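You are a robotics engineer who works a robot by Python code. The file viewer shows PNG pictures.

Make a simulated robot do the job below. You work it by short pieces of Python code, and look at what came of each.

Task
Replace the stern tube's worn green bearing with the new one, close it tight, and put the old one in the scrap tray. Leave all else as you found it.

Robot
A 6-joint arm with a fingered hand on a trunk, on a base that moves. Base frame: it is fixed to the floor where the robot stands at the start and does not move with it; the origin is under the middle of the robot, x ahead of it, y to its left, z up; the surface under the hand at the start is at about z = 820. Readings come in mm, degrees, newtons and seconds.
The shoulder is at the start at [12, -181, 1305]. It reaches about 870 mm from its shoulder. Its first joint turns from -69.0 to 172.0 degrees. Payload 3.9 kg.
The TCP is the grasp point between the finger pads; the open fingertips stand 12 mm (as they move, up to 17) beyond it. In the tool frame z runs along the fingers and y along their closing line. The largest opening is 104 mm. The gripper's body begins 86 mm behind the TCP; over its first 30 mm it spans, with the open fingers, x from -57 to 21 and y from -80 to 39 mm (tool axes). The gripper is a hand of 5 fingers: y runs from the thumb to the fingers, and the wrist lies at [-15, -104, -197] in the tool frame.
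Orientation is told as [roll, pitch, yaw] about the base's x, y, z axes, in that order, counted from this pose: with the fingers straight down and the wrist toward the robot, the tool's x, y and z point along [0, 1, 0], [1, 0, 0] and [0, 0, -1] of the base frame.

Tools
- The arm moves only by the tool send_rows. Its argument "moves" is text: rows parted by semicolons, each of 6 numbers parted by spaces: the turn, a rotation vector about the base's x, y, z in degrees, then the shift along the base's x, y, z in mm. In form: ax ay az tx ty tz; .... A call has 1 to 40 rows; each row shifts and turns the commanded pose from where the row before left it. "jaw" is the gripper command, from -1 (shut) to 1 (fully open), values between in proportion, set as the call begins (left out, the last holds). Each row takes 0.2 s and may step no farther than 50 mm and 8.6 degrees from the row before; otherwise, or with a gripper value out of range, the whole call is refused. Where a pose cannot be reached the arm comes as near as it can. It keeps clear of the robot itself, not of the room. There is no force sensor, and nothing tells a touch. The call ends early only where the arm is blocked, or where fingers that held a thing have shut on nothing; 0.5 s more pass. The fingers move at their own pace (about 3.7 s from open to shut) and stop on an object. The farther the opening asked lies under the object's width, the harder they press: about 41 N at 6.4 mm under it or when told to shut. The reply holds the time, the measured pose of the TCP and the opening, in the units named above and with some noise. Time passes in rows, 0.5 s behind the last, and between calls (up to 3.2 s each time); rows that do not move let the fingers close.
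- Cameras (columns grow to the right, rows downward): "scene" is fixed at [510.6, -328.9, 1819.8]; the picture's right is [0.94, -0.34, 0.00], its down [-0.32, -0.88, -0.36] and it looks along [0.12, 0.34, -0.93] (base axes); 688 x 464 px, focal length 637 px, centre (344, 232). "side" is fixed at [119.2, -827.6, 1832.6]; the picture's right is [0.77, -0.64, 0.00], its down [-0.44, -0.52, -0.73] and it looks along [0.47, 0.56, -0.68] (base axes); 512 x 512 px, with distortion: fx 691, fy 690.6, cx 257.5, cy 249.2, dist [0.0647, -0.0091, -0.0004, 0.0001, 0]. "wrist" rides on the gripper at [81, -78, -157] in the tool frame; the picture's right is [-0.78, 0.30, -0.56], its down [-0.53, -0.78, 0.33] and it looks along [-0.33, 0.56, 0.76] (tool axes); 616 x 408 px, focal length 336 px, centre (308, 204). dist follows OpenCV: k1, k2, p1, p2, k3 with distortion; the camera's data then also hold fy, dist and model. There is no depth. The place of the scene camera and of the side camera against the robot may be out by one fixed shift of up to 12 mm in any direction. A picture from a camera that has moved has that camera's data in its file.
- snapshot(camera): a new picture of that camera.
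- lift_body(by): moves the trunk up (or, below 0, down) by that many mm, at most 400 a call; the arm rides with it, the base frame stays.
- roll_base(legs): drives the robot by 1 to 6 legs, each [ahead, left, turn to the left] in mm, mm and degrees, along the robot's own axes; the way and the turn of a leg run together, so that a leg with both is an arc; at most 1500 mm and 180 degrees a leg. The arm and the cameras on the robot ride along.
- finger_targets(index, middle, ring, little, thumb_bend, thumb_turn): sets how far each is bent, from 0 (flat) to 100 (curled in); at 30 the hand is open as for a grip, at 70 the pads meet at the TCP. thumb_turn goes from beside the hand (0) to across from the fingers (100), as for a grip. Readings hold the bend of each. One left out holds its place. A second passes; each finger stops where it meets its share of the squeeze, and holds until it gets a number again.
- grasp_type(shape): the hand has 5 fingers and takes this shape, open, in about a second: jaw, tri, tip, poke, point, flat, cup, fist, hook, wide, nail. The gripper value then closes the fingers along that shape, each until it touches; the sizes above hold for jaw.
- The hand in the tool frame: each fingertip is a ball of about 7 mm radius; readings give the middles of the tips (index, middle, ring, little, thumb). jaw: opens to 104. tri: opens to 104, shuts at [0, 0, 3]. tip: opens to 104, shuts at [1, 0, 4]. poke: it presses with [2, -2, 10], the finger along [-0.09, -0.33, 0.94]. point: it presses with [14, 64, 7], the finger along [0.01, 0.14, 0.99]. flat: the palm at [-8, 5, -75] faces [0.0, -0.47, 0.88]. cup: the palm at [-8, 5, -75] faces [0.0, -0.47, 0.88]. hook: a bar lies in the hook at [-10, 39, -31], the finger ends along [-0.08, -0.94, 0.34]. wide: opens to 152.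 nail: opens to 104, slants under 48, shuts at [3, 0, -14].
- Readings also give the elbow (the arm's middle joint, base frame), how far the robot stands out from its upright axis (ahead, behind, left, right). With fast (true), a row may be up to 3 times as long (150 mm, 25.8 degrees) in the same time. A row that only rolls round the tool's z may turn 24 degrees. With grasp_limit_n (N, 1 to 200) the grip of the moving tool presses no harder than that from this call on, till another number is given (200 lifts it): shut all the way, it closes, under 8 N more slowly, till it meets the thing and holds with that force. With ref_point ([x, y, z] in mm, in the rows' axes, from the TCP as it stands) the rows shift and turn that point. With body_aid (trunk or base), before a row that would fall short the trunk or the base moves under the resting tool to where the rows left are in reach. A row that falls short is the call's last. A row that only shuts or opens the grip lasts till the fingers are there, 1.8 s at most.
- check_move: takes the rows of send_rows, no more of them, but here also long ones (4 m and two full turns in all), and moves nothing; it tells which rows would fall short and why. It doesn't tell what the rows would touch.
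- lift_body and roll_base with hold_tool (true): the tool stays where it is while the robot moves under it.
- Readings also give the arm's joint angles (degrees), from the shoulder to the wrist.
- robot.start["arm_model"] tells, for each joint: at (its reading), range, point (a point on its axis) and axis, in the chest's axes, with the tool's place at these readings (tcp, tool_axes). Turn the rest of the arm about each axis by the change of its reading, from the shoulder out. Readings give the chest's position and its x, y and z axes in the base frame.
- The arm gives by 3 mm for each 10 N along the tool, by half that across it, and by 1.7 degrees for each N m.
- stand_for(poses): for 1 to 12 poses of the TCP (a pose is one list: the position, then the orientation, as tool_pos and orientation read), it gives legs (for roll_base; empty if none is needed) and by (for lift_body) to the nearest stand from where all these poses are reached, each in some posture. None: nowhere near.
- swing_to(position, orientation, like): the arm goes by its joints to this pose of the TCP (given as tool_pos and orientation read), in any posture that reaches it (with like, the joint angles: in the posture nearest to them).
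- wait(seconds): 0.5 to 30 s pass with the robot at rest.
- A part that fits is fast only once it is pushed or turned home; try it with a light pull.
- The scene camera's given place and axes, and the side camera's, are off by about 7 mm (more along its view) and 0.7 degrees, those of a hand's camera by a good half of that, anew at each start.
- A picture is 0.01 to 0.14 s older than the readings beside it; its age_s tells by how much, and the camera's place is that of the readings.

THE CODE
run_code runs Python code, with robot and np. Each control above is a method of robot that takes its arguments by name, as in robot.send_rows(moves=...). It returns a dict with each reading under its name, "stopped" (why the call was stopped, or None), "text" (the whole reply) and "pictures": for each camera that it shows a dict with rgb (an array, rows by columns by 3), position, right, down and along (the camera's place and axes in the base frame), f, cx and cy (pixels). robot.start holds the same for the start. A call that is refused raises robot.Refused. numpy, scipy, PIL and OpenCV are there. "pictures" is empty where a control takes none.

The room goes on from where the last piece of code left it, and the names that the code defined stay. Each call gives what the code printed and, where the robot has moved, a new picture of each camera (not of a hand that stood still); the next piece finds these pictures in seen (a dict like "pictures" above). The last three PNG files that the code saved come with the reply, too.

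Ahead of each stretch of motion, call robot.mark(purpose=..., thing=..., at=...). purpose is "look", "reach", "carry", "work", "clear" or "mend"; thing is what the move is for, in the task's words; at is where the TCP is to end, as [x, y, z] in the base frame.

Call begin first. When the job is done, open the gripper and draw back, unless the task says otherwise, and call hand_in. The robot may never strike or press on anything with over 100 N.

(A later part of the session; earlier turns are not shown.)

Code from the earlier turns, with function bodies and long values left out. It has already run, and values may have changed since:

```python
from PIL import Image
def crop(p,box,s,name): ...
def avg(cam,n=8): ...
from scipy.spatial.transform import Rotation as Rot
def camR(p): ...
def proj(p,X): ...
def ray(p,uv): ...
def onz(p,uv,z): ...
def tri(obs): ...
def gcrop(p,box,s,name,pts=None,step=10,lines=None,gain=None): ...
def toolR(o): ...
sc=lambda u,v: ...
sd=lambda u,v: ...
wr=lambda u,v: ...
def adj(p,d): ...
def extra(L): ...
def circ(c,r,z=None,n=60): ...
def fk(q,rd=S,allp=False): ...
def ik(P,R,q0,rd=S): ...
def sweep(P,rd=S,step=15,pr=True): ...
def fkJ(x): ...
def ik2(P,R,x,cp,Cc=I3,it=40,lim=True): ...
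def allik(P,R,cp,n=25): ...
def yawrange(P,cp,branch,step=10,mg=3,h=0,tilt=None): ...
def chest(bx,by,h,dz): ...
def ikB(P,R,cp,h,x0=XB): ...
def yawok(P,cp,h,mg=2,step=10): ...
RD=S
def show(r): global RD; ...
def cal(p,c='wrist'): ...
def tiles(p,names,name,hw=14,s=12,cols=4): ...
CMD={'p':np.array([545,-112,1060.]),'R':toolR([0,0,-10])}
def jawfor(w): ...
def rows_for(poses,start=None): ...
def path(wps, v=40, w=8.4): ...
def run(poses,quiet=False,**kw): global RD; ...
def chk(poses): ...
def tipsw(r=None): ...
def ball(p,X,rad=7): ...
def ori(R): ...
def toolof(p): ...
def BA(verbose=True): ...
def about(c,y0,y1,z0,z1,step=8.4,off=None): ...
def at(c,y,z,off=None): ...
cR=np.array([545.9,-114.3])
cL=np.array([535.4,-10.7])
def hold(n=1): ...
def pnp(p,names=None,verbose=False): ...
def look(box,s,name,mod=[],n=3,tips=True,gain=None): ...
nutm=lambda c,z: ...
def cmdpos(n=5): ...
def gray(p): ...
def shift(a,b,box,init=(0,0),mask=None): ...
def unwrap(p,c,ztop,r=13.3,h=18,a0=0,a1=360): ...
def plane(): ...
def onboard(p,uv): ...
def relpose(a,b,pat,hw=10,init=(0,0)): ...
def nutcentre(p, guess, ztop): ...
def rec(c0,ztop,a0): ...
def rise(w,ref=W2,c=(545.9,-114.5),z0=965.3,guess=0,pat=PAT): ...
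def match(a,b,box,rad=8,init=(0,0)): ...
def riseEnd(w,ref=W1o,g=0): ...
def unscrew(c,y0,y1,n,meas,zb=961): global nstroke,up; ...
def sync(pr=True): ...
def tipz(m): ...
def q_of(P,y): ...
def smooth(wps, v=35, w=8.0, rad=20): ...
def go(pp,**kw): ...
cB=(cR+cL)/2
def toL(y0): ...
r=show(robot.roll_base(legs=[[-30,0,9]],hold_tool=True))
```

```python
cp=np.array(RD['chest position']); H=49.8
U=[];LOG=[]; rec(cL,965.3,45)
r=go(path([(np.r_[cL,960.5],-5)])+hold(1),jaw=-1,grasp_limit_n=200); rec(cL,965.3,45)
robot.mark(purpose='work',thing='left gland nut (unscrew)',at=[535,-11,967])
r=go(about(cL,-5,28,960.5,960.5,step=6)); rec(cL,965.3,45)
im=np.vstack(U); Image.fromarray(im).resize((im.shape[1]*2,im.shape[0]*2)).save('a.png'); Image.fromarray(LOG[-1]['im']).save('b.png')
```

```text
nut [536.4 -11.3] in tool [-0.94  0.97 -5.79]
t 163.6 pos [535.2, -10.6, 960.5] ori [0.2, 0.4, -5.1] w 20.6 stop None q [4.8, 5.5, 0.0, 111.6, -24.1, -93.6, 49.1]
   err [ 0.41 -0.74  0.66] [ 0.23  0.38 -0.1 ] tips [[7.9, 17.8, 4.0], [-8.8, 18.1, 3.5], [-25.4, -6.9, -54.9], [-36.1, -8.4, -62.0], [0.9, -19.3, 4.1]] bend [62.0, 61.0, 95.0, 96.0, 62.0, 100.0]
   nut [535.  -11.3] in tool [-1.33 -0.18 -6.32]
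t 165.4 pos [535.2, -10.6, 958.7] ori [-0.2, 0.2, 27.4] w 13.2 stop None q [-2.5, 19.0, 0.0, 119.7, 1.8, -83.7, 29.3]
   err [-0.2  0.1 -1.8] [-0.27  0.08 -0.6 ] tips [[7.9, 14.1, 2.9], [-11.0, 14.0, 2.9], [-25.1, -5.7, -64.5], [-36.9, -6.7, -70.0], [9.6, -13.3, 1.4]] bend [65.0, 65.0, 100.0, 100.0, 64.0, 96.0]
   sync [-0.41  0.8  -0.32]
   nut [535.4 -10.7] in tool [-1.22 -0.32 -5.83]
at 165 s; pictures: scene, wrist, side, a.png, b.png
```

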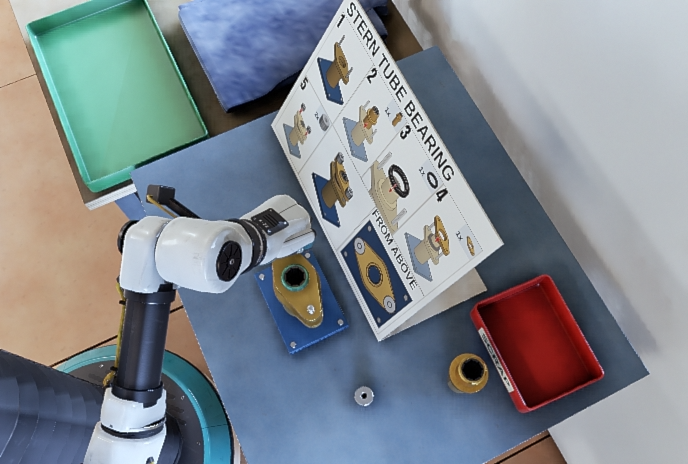

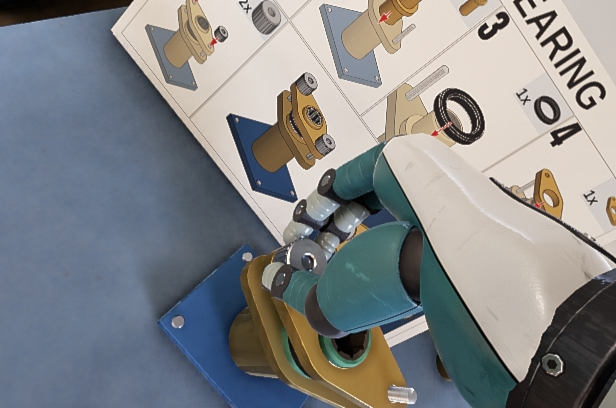

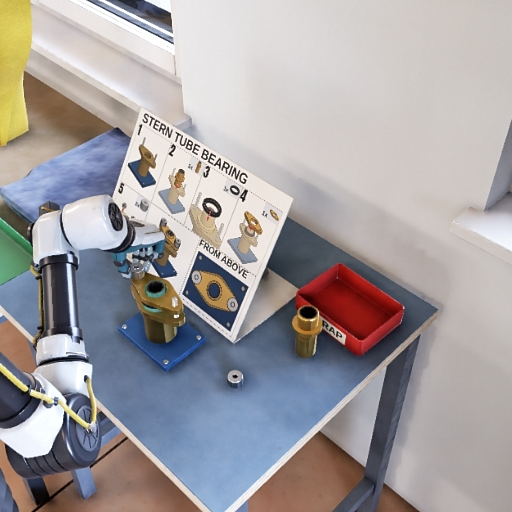

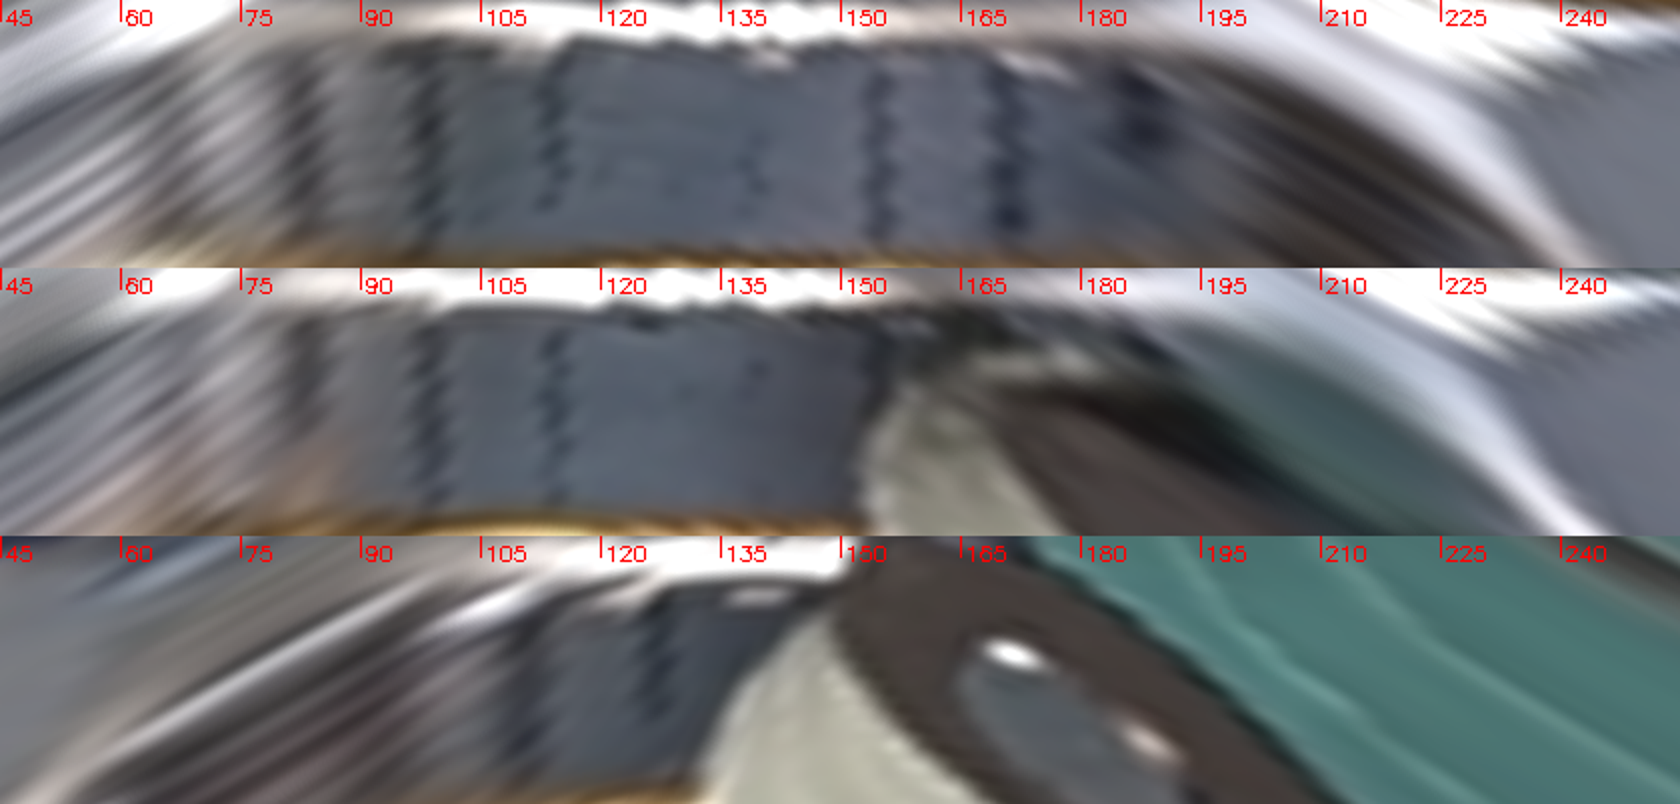

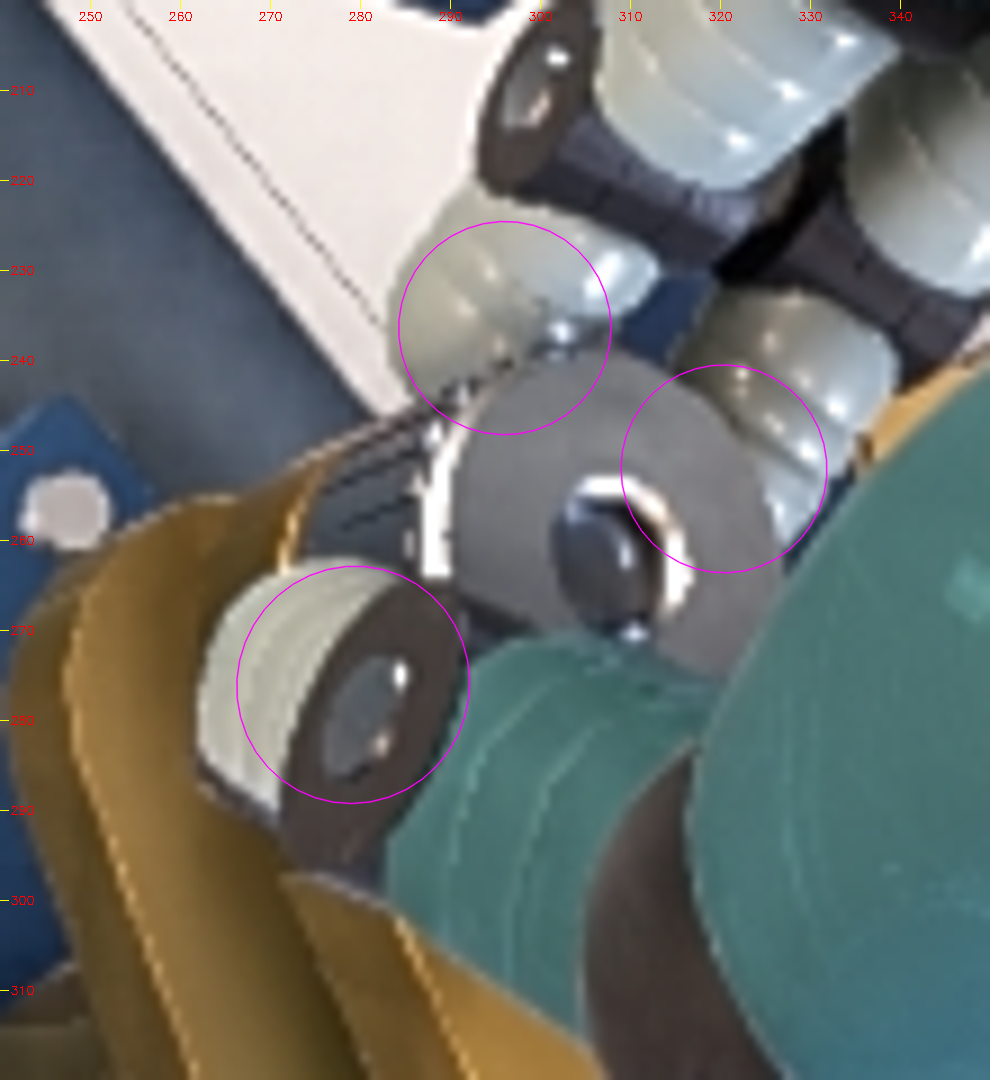

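```python
NO=np.array([2,0.5,0]); y=28; U=U[-1:]
for dy in (10,10):
    r=go(about(cL,y,y+dy,960.5,960.5,step=6)); y+=dy; rec(cL,965.3,45)
    if r['fingertips'][4][0]>15: break
im=np.vstack(U); Image.fromarray(im).resize((im.shape[1]*2,im.shape[0]*2)).save('a.png'); Image.fromarray(LOG[-1]['im']).save('b.png')
```

```text
t 166.3 pos [535.0, -10.8, 959.1] ori [0.2, 0.3, 37.5] w 13.3 stop None q [-4.8, 26.0, 0.0, 120.9, 12.6, -79.5, 24.9]
   err [-1.24  1.78 -1.4 ] [-0.03  0.36 -0.5 ] tips [[9.4, 13.9, 4.4], [-10.8, 13.4, 3.7], [-24.5, -4.0, -66.0], [-36.9, -6.2, -71.0], [11.1, -14.2, 2.2]] bend [65.0, 66.0, 100.0, 100.0, 64.0, 96.0]
   nut [536.4 -11.7] in tool [ 0.02 -0.42 -6.23]
t 167.0 pos [534.8, -10.7, 959.1] ori [0.4, 0.0, 47.4] w 13.3 stop None q [-6.7, 32.4, 0.0, 121.2, 22.5, -74.4, 19.2]
   err [-1.75  1.71 -1.4 ] [ 0.27  0.3  -0.6 ] tips [[9.4, 13.9, 4.4], [-11.6, 14.7, 3.6], [-24.5, -4.0, -66.0], [-36.9, -6.2, -71.0], [11.1, -14.2, 2.2]] bend [65.0, 66.0, 100.0, 100.0, 64.0, 96.0]
   nut [536.8 -11.5] in tool [-0.42  0.16 -5.37]
at 167 s; pictures: scene, wrist, side, a.png, b.png
```

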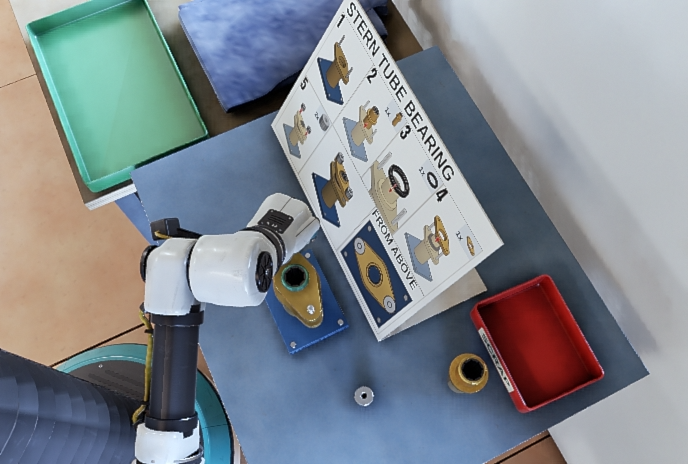

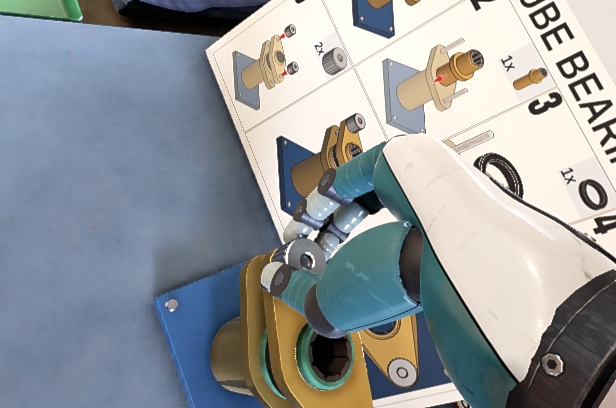

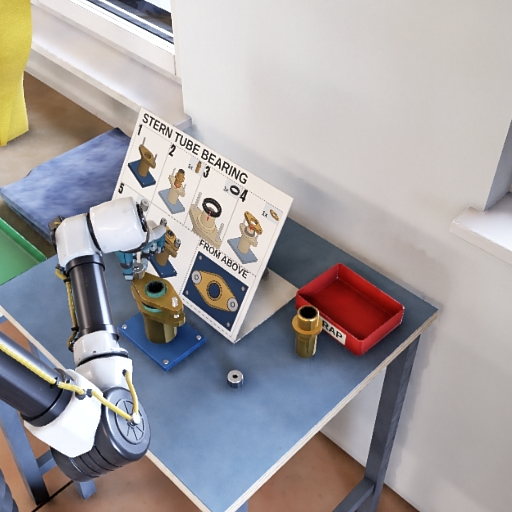

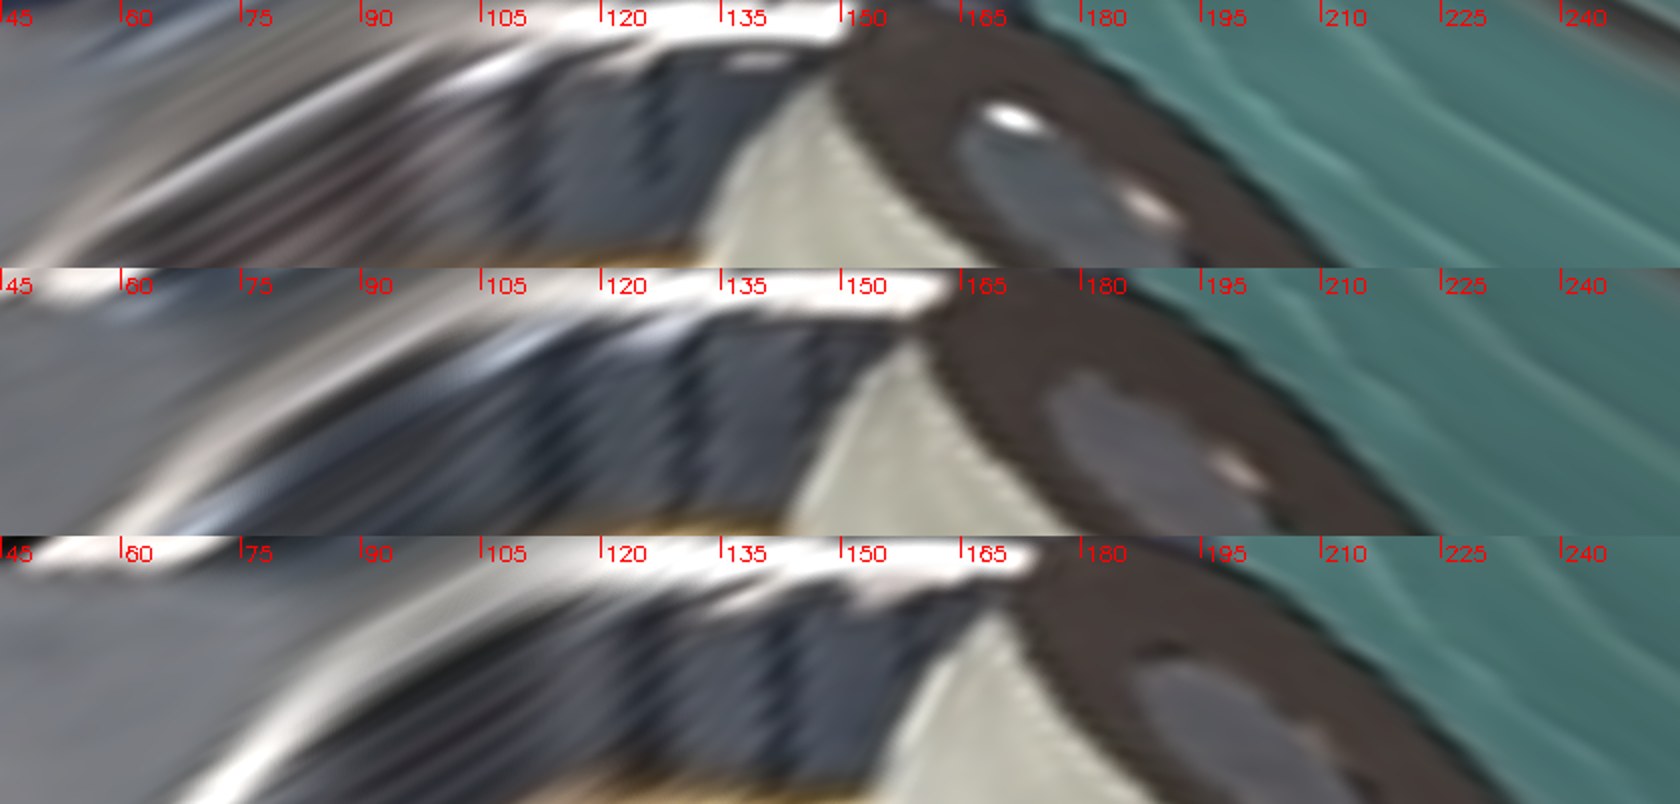

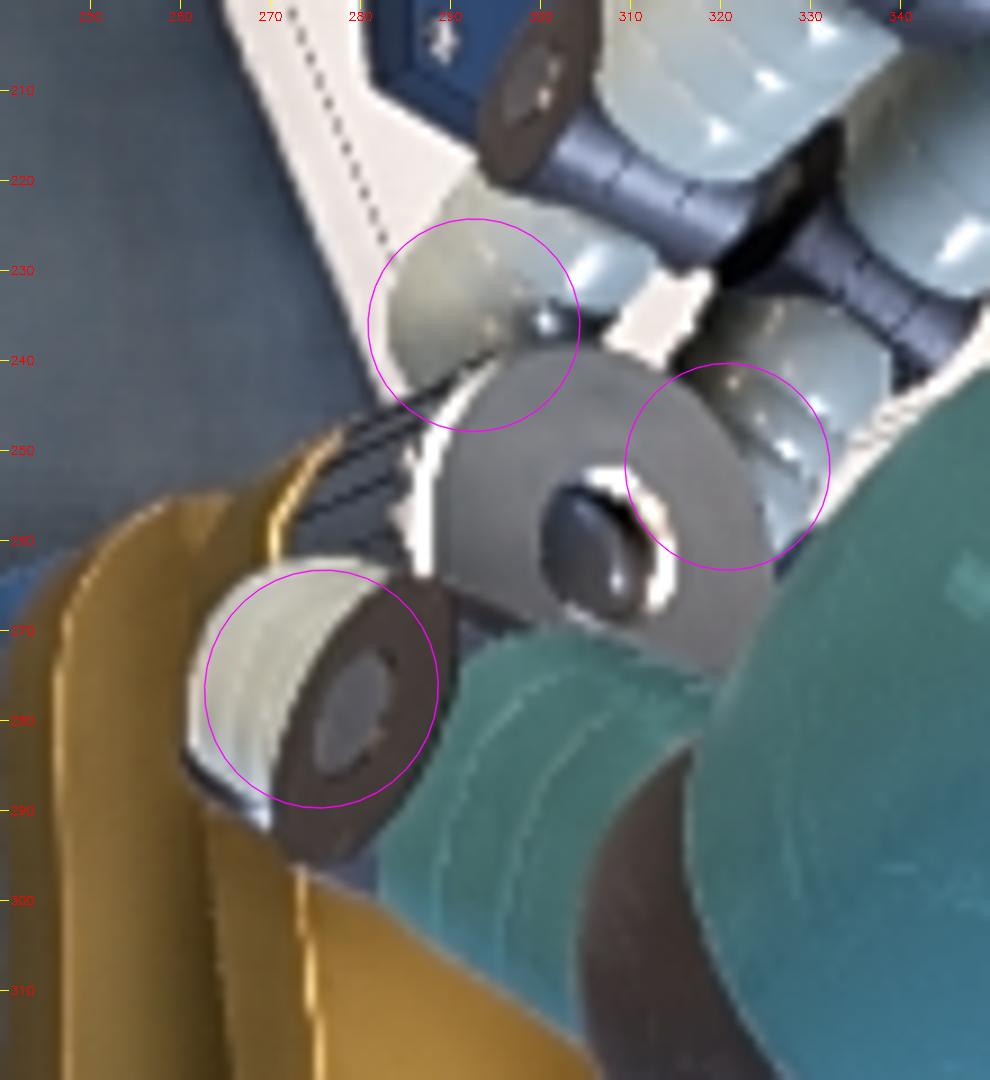

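```python
Image.fromarray(np.hstack([gcrop(w,(264,234,320,274),11,None,gain=0.6) for w in LOG[-3:]])).save('a.png')
for a,b in ((LOG[-3],LOG[-2]),(LOG[-2],LOG[-1])): print('knurl',match(a,b,(274,250,284,260),rad=3),'hole',match(a,b,(297,250,319,270),rad=4),'rim',match(a,b,(284,237,304,262),rad=4))
```

```text
knurl (array([-0.91, -3.75], dtype=float32), 0.544) hole (array([-1.59, -0.95], dtype=float32), 0.938) rim (array([-1.36, -1.68], dtype=float32), 0.894)
knurl (array([0.95, 1.07], dtype=float32), 0.615) hole (array([0.2 , 0.03], dtype=float32), 0.951) rim (array([ 0.11, -0.08], dtype=float32), 0.951)
at 167 s; pictures: a.png
```

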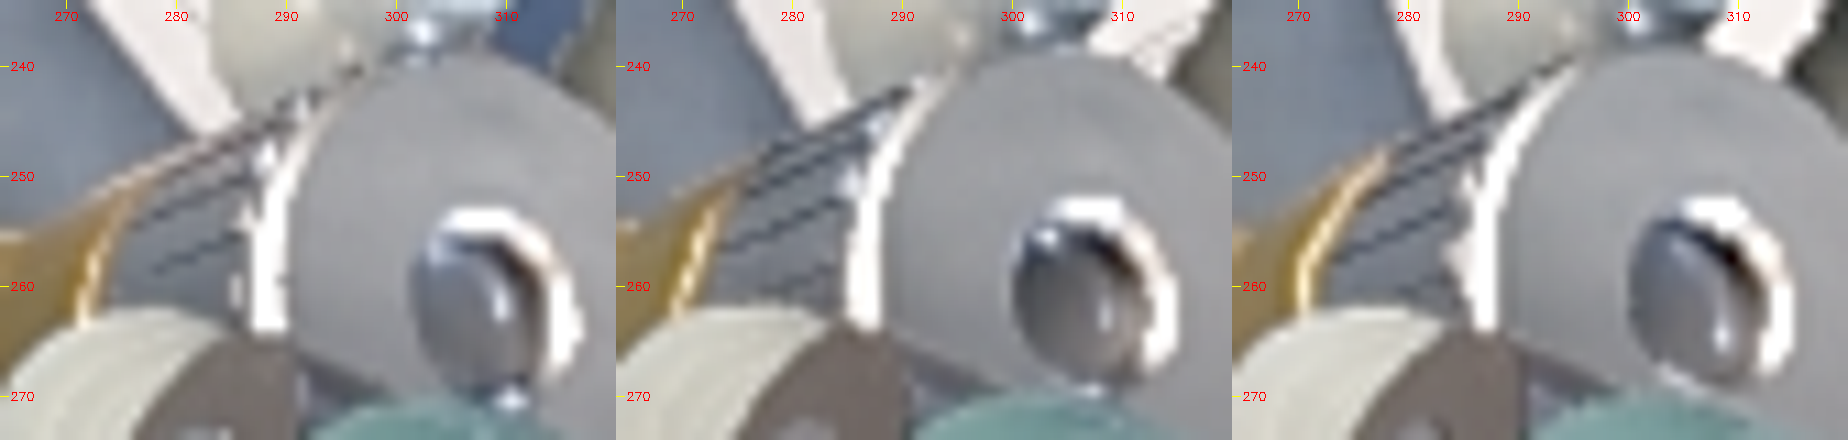

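```python
NO=np.array([4.2,0.5,0])
for dy in (7,7):
    r=go(about(cL,y,y+dy,960.5,960.5,step=4)); y+=dy; rec(cL,965.3,45)
    if r['fingertips'][4][0]>17: break
Image.fromarray(np.hstack([gcrop(w,(260,230,324,294),10,None,gain=0.6) for w in LOG[-3:]])).save('b.png')
```

```text
t 167.7 pos [534.6, -10.9, 959.3] ori [0.8, -0.1, 54.6] w 13.4 stop None q [-7.7, 37.4, 0.0, 120.8, 30.4, -70.6, 14.7]
   err [-3.95  2.62 -1.2 ] [ 0.54  0.6  -0.4 ] tips [[7.8, 15.3, 4.9], [-11.6, 14.7, 3.6], [-24.5, -4.0, -66.0], [-36.9, -6.2, -71.0], [11.1, -14.2, 2.2]] bend [64.0, 65.0, 100.0, 100.0, 64.0, 96.0]
   sync [ 0.31 -0.41  0.84]
   nut [535.4 -11.1] in tool [ 0.34 -0.01 -6.3 ]
t 168.6 pos [533.6, -10.1, 960.2] ori [0.6, -0.1, 61.8] w 13.3 stop None q [-7.8, 40.6, 0.0, 120.0, 37.4, -68.3, 8.1]
   err [-5.27  3.01 -0.3 ] [ 0.37  0.48 -0.2 ] tips [[12.2, 12.7, 2.3], [-7.1, 18.1, 3.8], [-24.5, -4.0, -66.0], [-36.9, -6.2, -71.0], [5.8, -14.7, 1.8]] bend [67.0, 63.0, 100.0, 100.0, 63.0, 98.0]
   sync [ 0.37 -0.89 -0.53]
   nut [536.  -10.5] in tool [-1.78  0.96 -5.04]
at 169 s; pictures: scene, wrist, side, b.png
```

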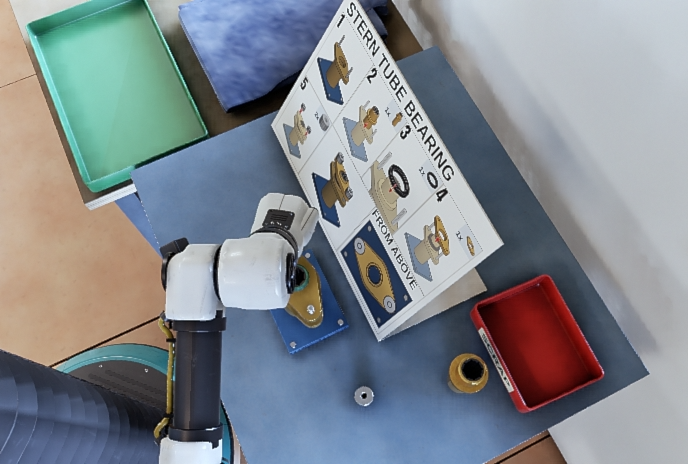

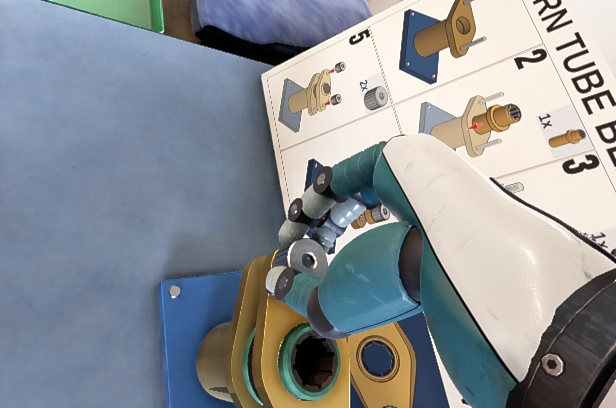

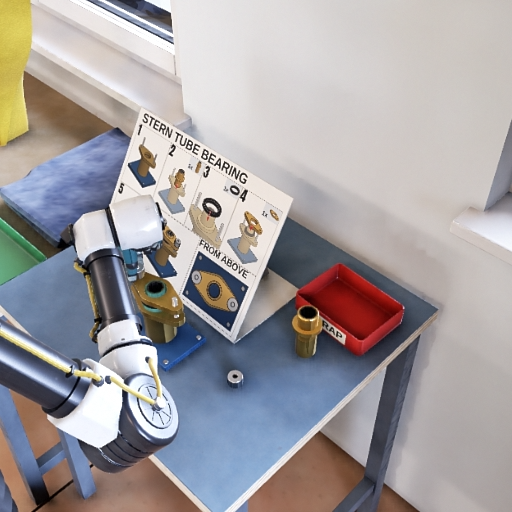

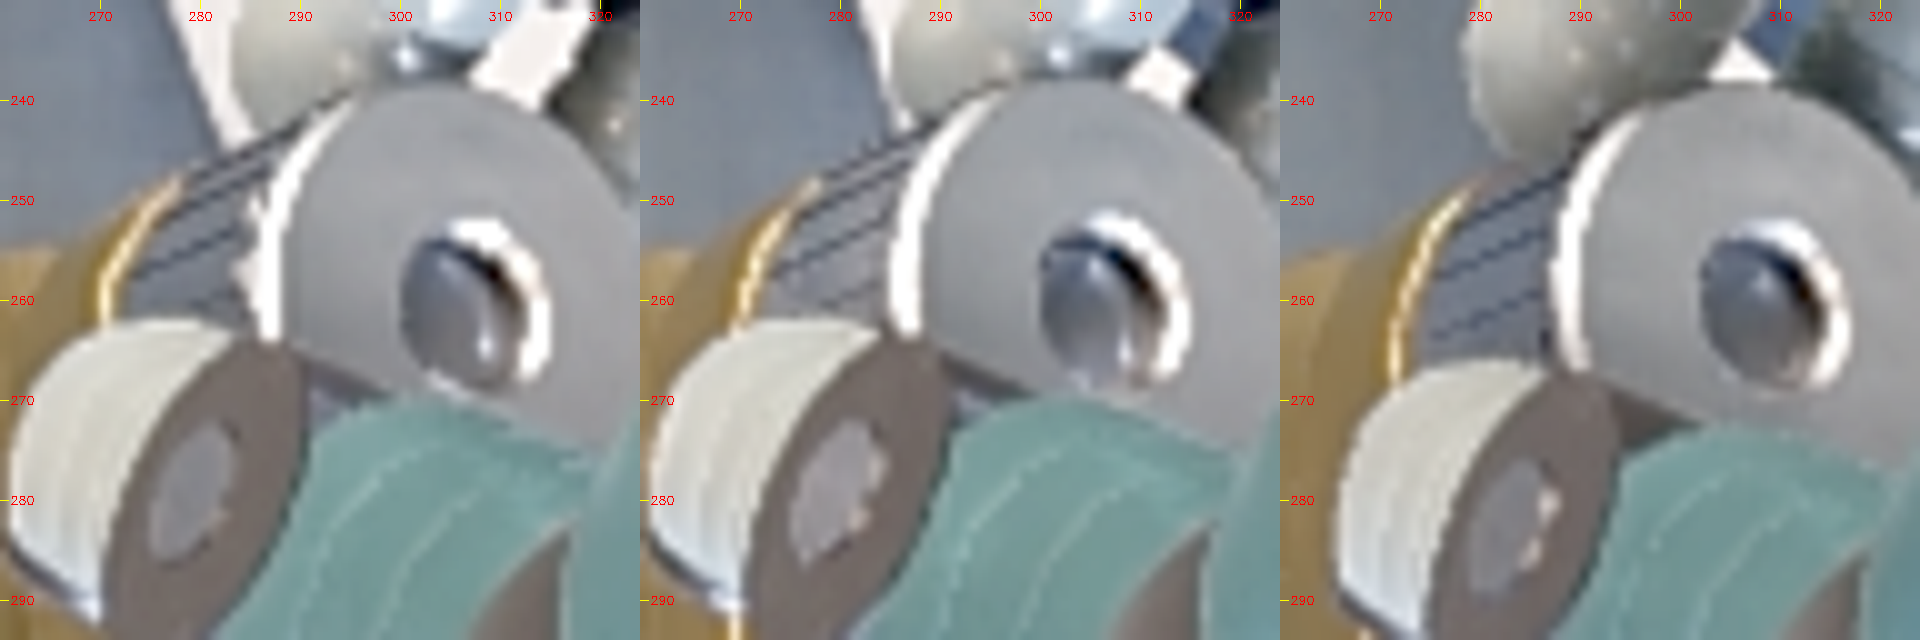

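```python
NO=np.zeros(3)
r=go(about(cL,y,150,960.5,961.5),grasp_limit_n=12)
WL1=look((220,200,350,330),8,'a.png',nutm(cL,965.6))
```

```text
t 171.2 pos [534.5, -14.9, 960.8] ori [0.6, 0.2, 149.9] w 18.4 stop None q [21.8, 34.5, 0.0, 90.0, 74.3, -113.8, -83.8]
   err [-0.9 -4.2 -0.7] [-0.62  0.13 -0.1 ] tips [[9.8, 13.8, 2.9], [-8.4, 17.5, 3.5], [-24.5, -4.0, -66.0], [-36.9, -6.2, -71.0], [1.0, -17.4, 2.6]] bend [65.0, 61.0, 100.0, 100.0, 63.0, 100.0]
   sync [-0.1   1.19 -0.28]
at 171 s; pictures: scene, wrist, side, a.png
```

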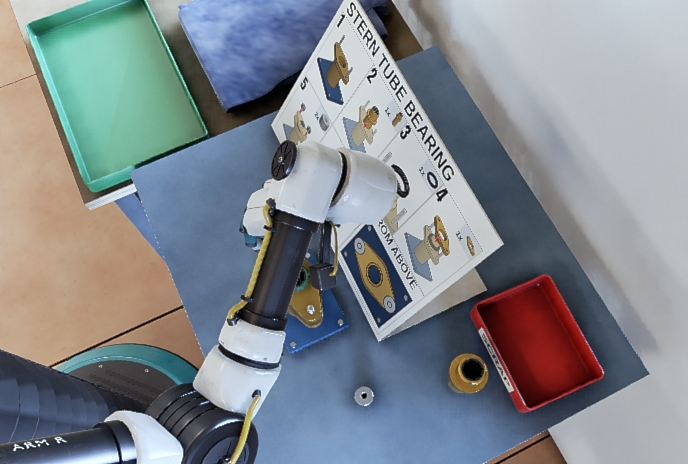

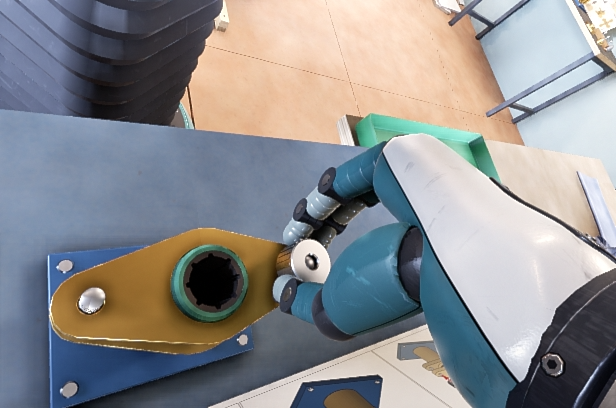

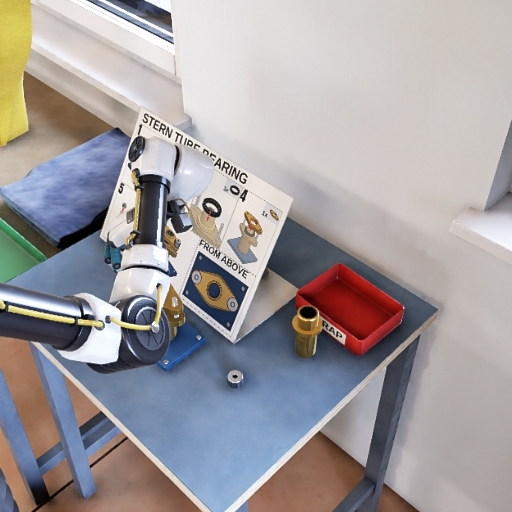

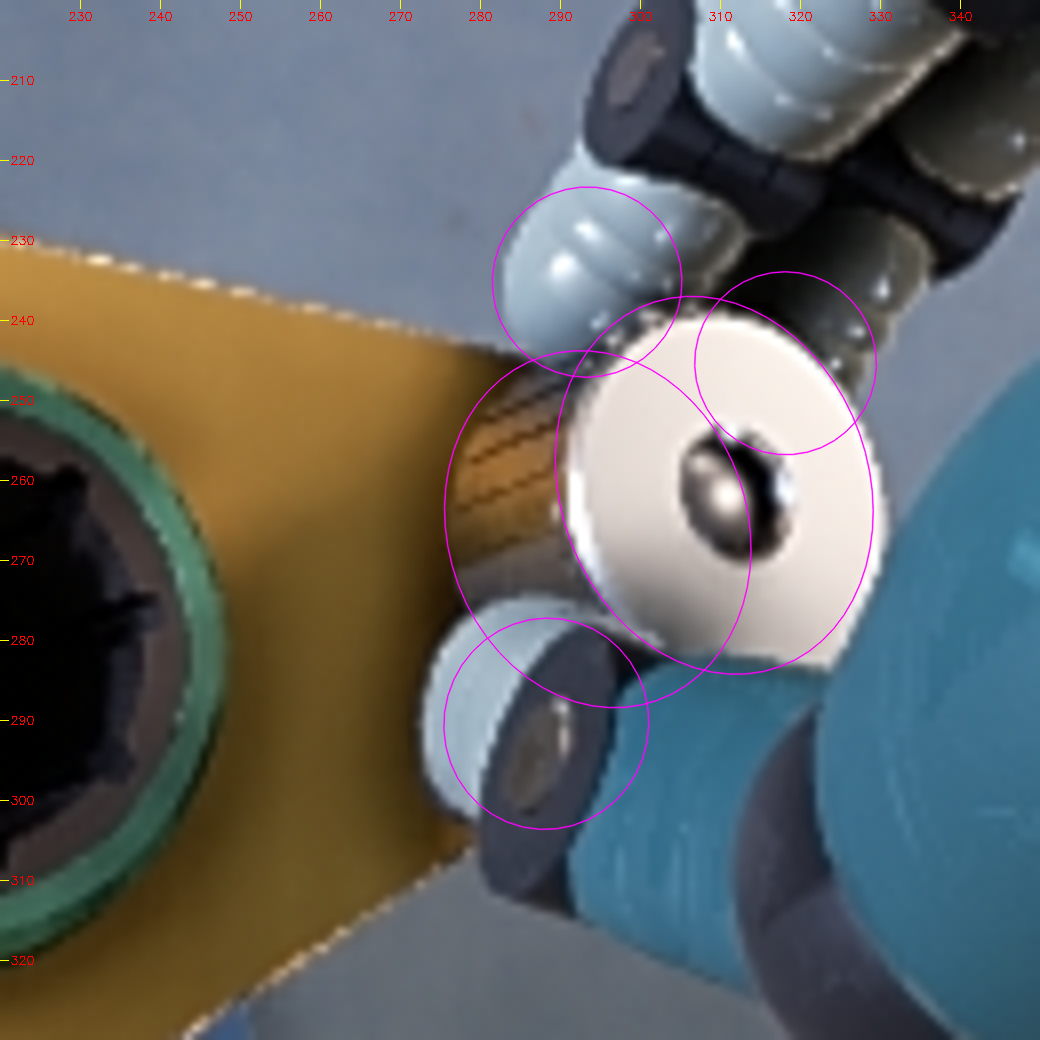

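```python
def cmdpos(n=3):
    E=[]
    for d in (np.arange(n)+.5)/n-.5:
        T=np.array(robot.check_move(moves=f'0 0 0 {d} {d} {d}')['fingertips at the last pose, as now bent (base frame)'])
        E.append((T-d-np.array(RD['fingertips'])@CMD['R'].T).mean(0))
    return np.mean(E,0)
def sync(pr=True,th=1.2):
    c=cmdpos(3); d=c-CMD['p']
    if np.abs(d).max()>th:
        if pr: print('   sync',d)
        CMD['p']=np.where(np.abs(d)>th,c,CMD['p'])
    return d
def riseL(w,ref,g,z0):
    n,c1=match(ref,w,(283,248,299,276)); f,c2=match(ref,w,(170,245,250,325),rad=10,init=(-0.7*g,0.25*g))
    X=onz(ref,(210,285),953); o,d=ray(w,np.array([210,285])+f); e=X-(o+d*((X-o)@d)); w=dict(w); w['position']=w['position']+e
    X=onz(ref,(291,262),z0); a=proj(w,X+[0,0,g])[0]; d=proj(w,X+[0,0,g+1])[0]-a; e=np.array([291,262])+n-a
    return round(float(g+e@d/(d@d)),2),c1,c2
up=0.4; turn=115; ims=[]; REF=None
def cycle(c,y0,y1,z0,z1,force=12,log=False):
    d=[]
    r=run(hold(1),jaw=jawfor(40),quiet=True); d.append(sync())
    r=go(about(c,ori(CMD['R'])[2],y0,CMD['p'][2],z0,step=8.5),quiet=True); d.append(sync()); e0=np.array(r['tool_pos'])-CMD['p']
    r=run(hold(1),jaw=-1,grasp_limit_n=force,quiet=True); d.append(sync())
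    r=go(about(c,y0,y1,z0,z1,step=8.5),quiet=True); d.append(sync())
    if log: print('   cmd',np.array(d)[:,2],'err0',e0)
    return r
for i in range(4):
    r=cycle(cL,-40,145,961.5+up,961.5+up+0.65,log=True); up+=0.64; turn+=185
    w=look((230,210,340,310),5,None,tips=False,n=2); ims.append(w['im'])
    if REF is None: REF=w; up0=up
    m=riseL(w,REF,up-up0,965.3+up0); print(turn,'exp',round(up,2),'rise',round(m[0]+up0,2),m[1:],'err',np.array(r['tool_pos'])-CMD['p'],r['orientation'],r['grip_width'],r['fingertips'][4])
Image.fromarray(np.hstack(ims[-3:])).save('d.png')
```

```text
cmd [ 0.35 -0.39 -0.4  -1.03] err0 [ 0.1  0.  -0.4]
300 exp 1.04 rise 1.04 (1.0, 1.0) err [-1.1  -0.7  -0.05] [0.3, -0.1, 145.2] 20.4 [1.0, -19.5, 2.1]
   sync [ 0.09 -0.1  -1.36]
   cmd [-0.9  -1.09 -1.36 -0.37] err0 [ 1.7  -0.4  -1.14]
485 exp 1.68 rise 1.32 (0.988, 0.999) err [-1.6  -0.5  -0.59] [0.4, 0.1, 145.1] 19.9 [-0.1, -18.9, 2.7]
   cmd [-0.15 -0.1  -0.18 -1.05] err0 [ 0.4  -0.2  -1.18]
670 exp 2.32 rise 2.2 (0.98, 0.998) err [-2.   -0.9  -0.63] [0.2, -0.2, 145.4] 18.0 [0.6, -19.3, 3.1]
   cmd [-0.73 -0.86 -0.7  -1.19] err0 [ 0.4   0.5  -0.72]
855 exp 2.96 rise 2.83 (0.987, 0.997) err [-1.9  -0.5  -0.47] [0.0, -0.1, 145.4] 20.1 [-0.8, -18.6, 3.6]
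at 223 s; pictures: scene, wrist, side, d.png
```

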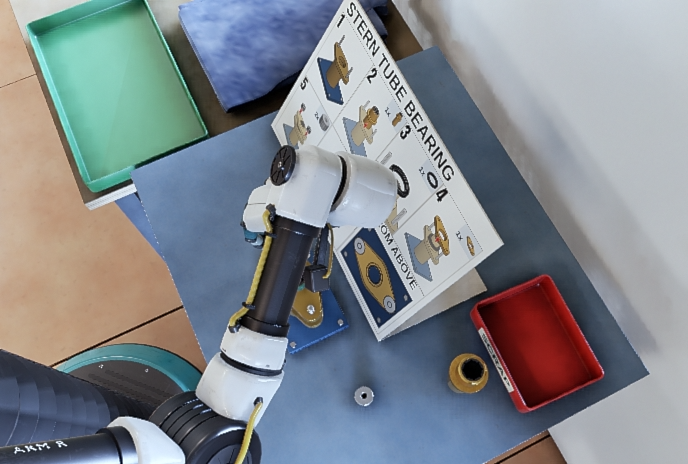

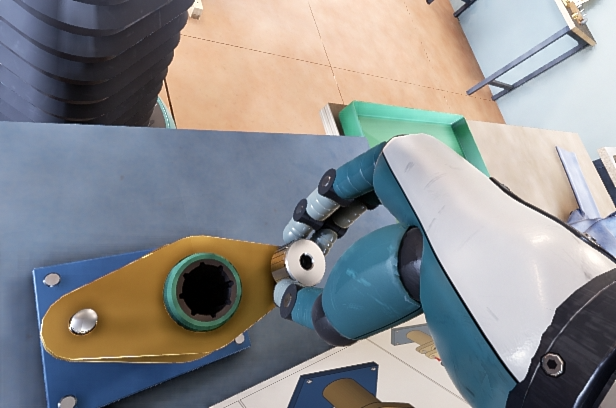

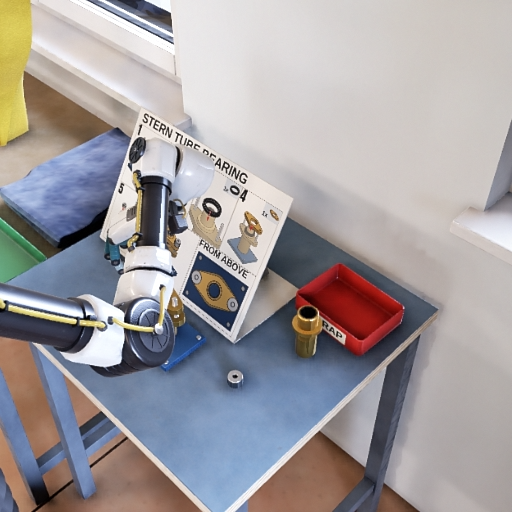

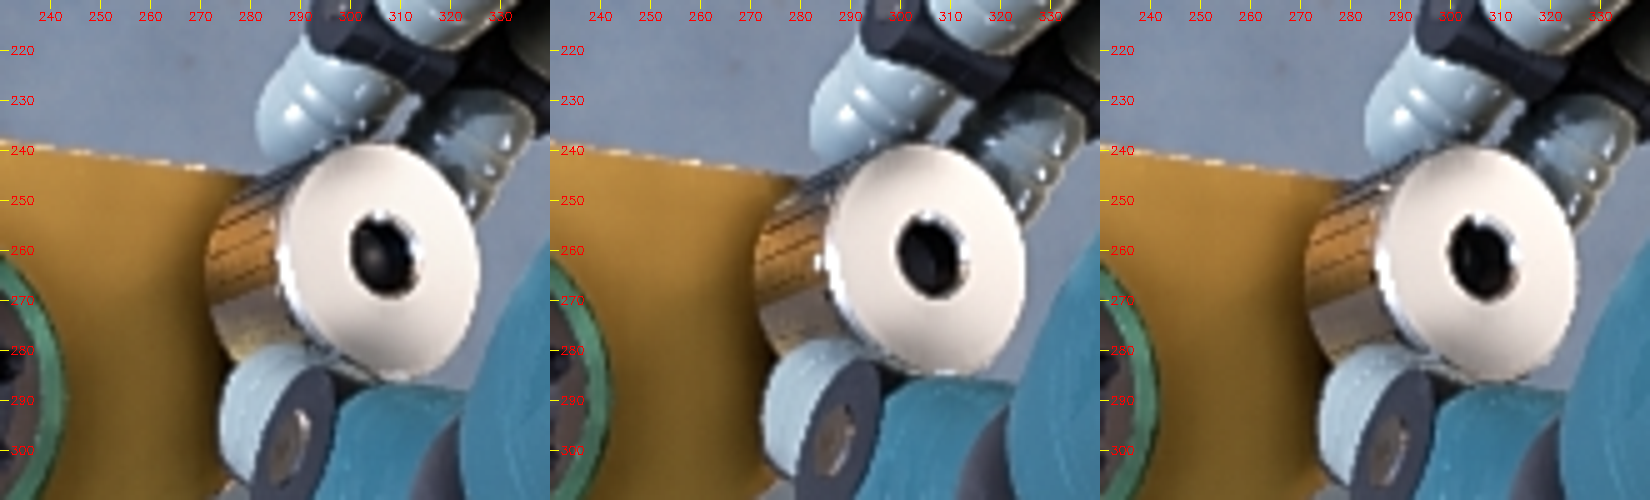

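```python
def rows_for(poses,start=None,ret=False):
    p,R=start or (CMD['p'],CMD['R']); p=np.array(p,float); rows=[]
    for P,Q in poses:
        rv=np.degrees(Rot.from_matrix(Q@R.T).as_rotvec()).round(1); d=(np.array(P)-p).round(1)
        rows.append(np.r_[rv,d]); p=p+d; R=Rot.from_rotvec(np.radians(rv)).as_matrix()@R
    s='; '.join(' '.join('%.1f'%(a+0.0) for a in r) for r in rows)
    return (s,p,R) if ret else s
def run(poses,quiet=False,**kw):
    global RD
    s,p,R=rows_for(poses,ret=True); r=robot.send_rows(moves=s,**kw); CMD['p'],CMD['R']=p,R; RD=r
    if not quiet or r['stopped']:
        show(r); print('   err',np.array(r['tool_pos'])-CMD['p'],np.degrees(Rot.from_matrix(toolR(r['orientation'])@CMD['R'].T).as_rotvec()),'tips',[r['fingertips'][k] for k in(0,1,4)])
    return r
CMD['p']=cmdpos(5); CMD['R']=toolR([0,0,145.3])
def cycle(c,y0,y1,z0,z1,force=12,log=False,zend=None):
    r=run(hold(1),jaw=jawfor(40),quiet=True); sync()
    r=go(about(c,ori(CMD['R'])[2],y0,CMD['p'][2],z0,step=8.45),quiet=True); e0=np.array(r['tool_pos'])-CMD['p']; o0=r['orientation']
    r=run(hold(1),jaw=-1,grasp_limit_n=force,quiet=True)
    if r['stopped']: raise RuntimeError(r['stopped'])
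    r=go(about(c,y0,y1,z0,z1,step=8.45),quiet=True)
    if log: print('   err0',e0,o0)
    return r
for i in range(7):
    lift=0.65 if i==0 else 3.2
    r=cycle(cL,-40,145,962.5+up,962.5+up+lift,log=True); up+=0.64; turn+=185
    w=look((230,210,340,310),5,None,tips=False,n=2); ims.append(w['im'])
    m=riseL(w,REF,up-up0,965.3+up0); print(turn,'exp',round(up,2),'rise',round(m[0]+up0,2),m[1:],'err',np.array(r['tool_pos'])-CMD['p'],r['orientation'],r['grip_width'],r['fingertips'][4])
    if m[0]+up0>up+1.1: print('free?'); break
Image.fromarray(np.hstack(ims[-3:])).save('d.png')
```

```text
err0 [ 1.05 -0.75 -0.58] [0.3, 0.5, -40.1]
1040 exp 3.6 rise 2.99 (0.99, 0.993) err [-2.15 -0.25 -0.28] [0.0, 0.0, 144.8] 17.4 [0.5, -18.7, 3.7]
   err0 [-0.25  0.85  0.22] [0.2, 0.6, -40.6]
1225 exp 4.24 rise 3.95 (0.978, 0.99) err [-0.85 -1.25 -1.58] [0.1, 0.0, 145.1] 17.8 [0.8, -18.3, 3.0]
   err0 [ 0.95  1.05 -0.98] [0.4, 0.5, -40.4]
1410 exp 4.88 rise 4.49 (0.986, 0.987) err [-2.25 -2.55 -3.48] [0.0, 0.0, 144.7] 18.6 [0.0, -19.8, 2.6]
   err0 [1.85 0.05 0.32] [0.4, 0.4, -40.3]
1595 exp 5.52 rise 9.58 (0.982, 0.984) err [ 0.45 -0.35  0.82] [0.0, 0.2, 144.9] 18.0 [0.6, -19.2, 2.7]
free?
at 274 s; pictures: scene, wrist, side, d.png
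```

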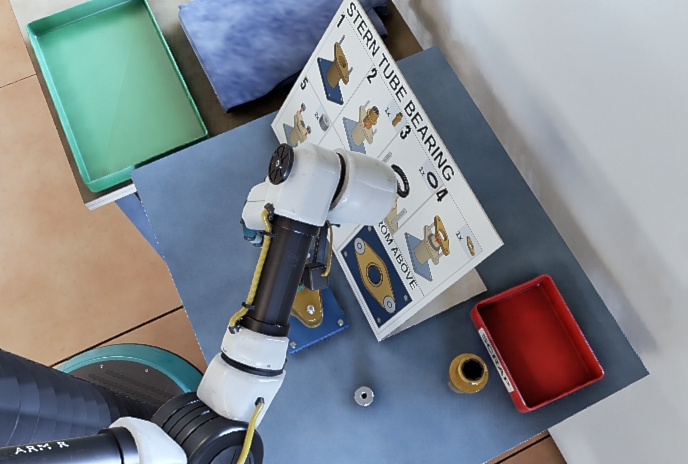

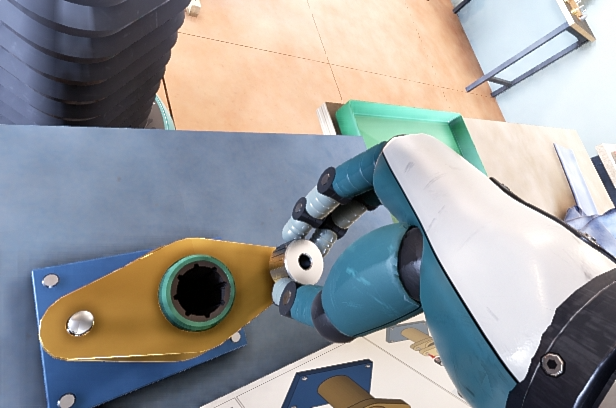

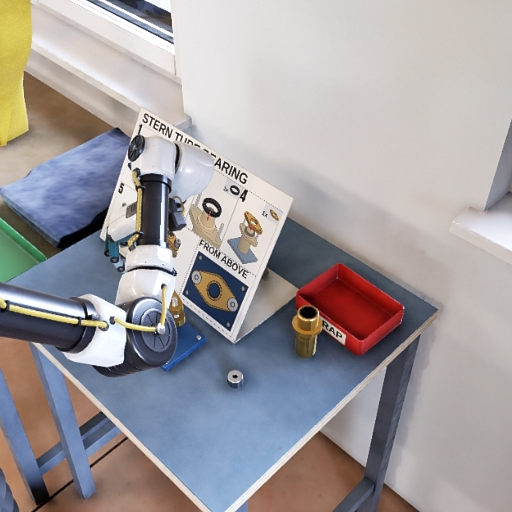

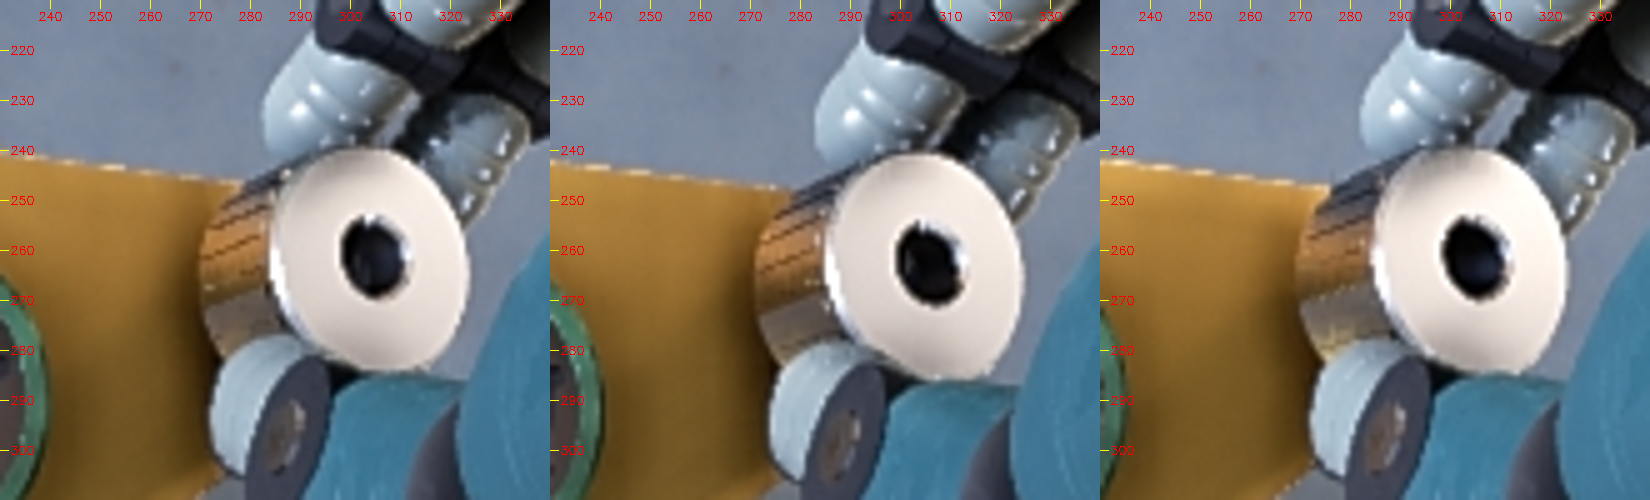

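```python
def q_of(P,y):
    return ikB(P,toolR([0,0,y]) if np.isscalar(y) else y,cp,H)
for xy,ys in [((535,130),(100,120,140)),((440,90),(50,70,90)),((450,190),(70,85,100)),((450,130),(70,85,100)),((430,-60),(0,20,40)),((450,-200),(-30,-10,10))]:
    for y_ in ys: print(xy,y_,[(q_of([*xy,z],y_)[0][[0,1,2,4]].round().astype(int).tolist(),q_of([*xy,z],y_)[1]) for z in (832,900,980)])
```

```text
(535, 130) 100 [([23, 13, 71, -74], True), ([23, 15, 84, -83], True), ([26, 17, 94, -93], True)]
(535, 130) 120 [([32, 13, 58, -83], True), ([30, 15, 73, -92], True), ([32, 18, 84, -101], True)]
(535, 130) 140 [([46, 12, 34, -88], True), ([39, 13, 59, -101], True), ([40, 16, 72, -111], True)]
(440, 90) 50 [([-3, -5, 101, -61], True), ([-1, -7, 112, -74], True), ([5, -8, 122, -89], True)]
(440, 90) 70 [([-2, 2, 102, -66], True), ([0, 2, 113, -78], True), ([5, 2, 123, -92], True)]
(440, 90) 90 [([2, 7, 100, -72], True), ([3, 9, 110, -83], True), ([8, 12, 120, -95], True)]
(450, 190) 70 [([13, -7, 84, -62], True), ([14, -8, 95, -74], True), ([19, -10, 104, -88], True)]
(450, 190) 85 [([16, -3, 82, -68], True), ([17, -4, 93, -79], True), ([21, -5, 103, -92], True)]
(450, 190) 100 [([20, 0, 78, -74], True), ([20, -1, 90, -85], True), ([24, -1, 99, -97], True)]
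(450, 130) 70 [([5, -2, 95, -65], True), ([7, -2, 105, -77], True), ([12, -2, 115, -91], True)]
(450, 130) 85 [([7, 2, 93, -70], True), ([9, 3, 104, -81], True), ([13, 4, 114, -94], True)]
(450, 130) 100 [([11, 6, 89, -77], True), ([12, 7, 100, -87], True), ([16, 8, 110, -98], True)]
(430, -60) 0 [([-19, -4, 110, -67], True), ([-18, -5, 122, -78], True), ([-11, -7, 133, -93], True)]
(430, -60) 20 [([-23, 3, 114, -59], True), ([-22, 3, 126, -73], True), ([-16, 5, 139, -90], True)]
(430, -60) 40 [([-26, 11, 117, -55], True), ([-26, 16, 129, -67], True), ([-24, 25, 142, -81], True)]
(450, -200) -30 [([-30, 16, 114, -82], True), ([-32, 22, 127, -94], True), ([-33, 35, 141, -109], True)]
(450, -200) -10 [([-38, 22, 116, -67], True), ([-42, 32, 130, -79], True), ([-47, 49, 145, -92], False)]
(450, -200) 10 [([-45, 31, 117, -52], True), ([-57, 54, 129, -60], True), ([-60, 66, 147, -63], False)]
at 274 s; pictures: none, as the robot has not moved
```

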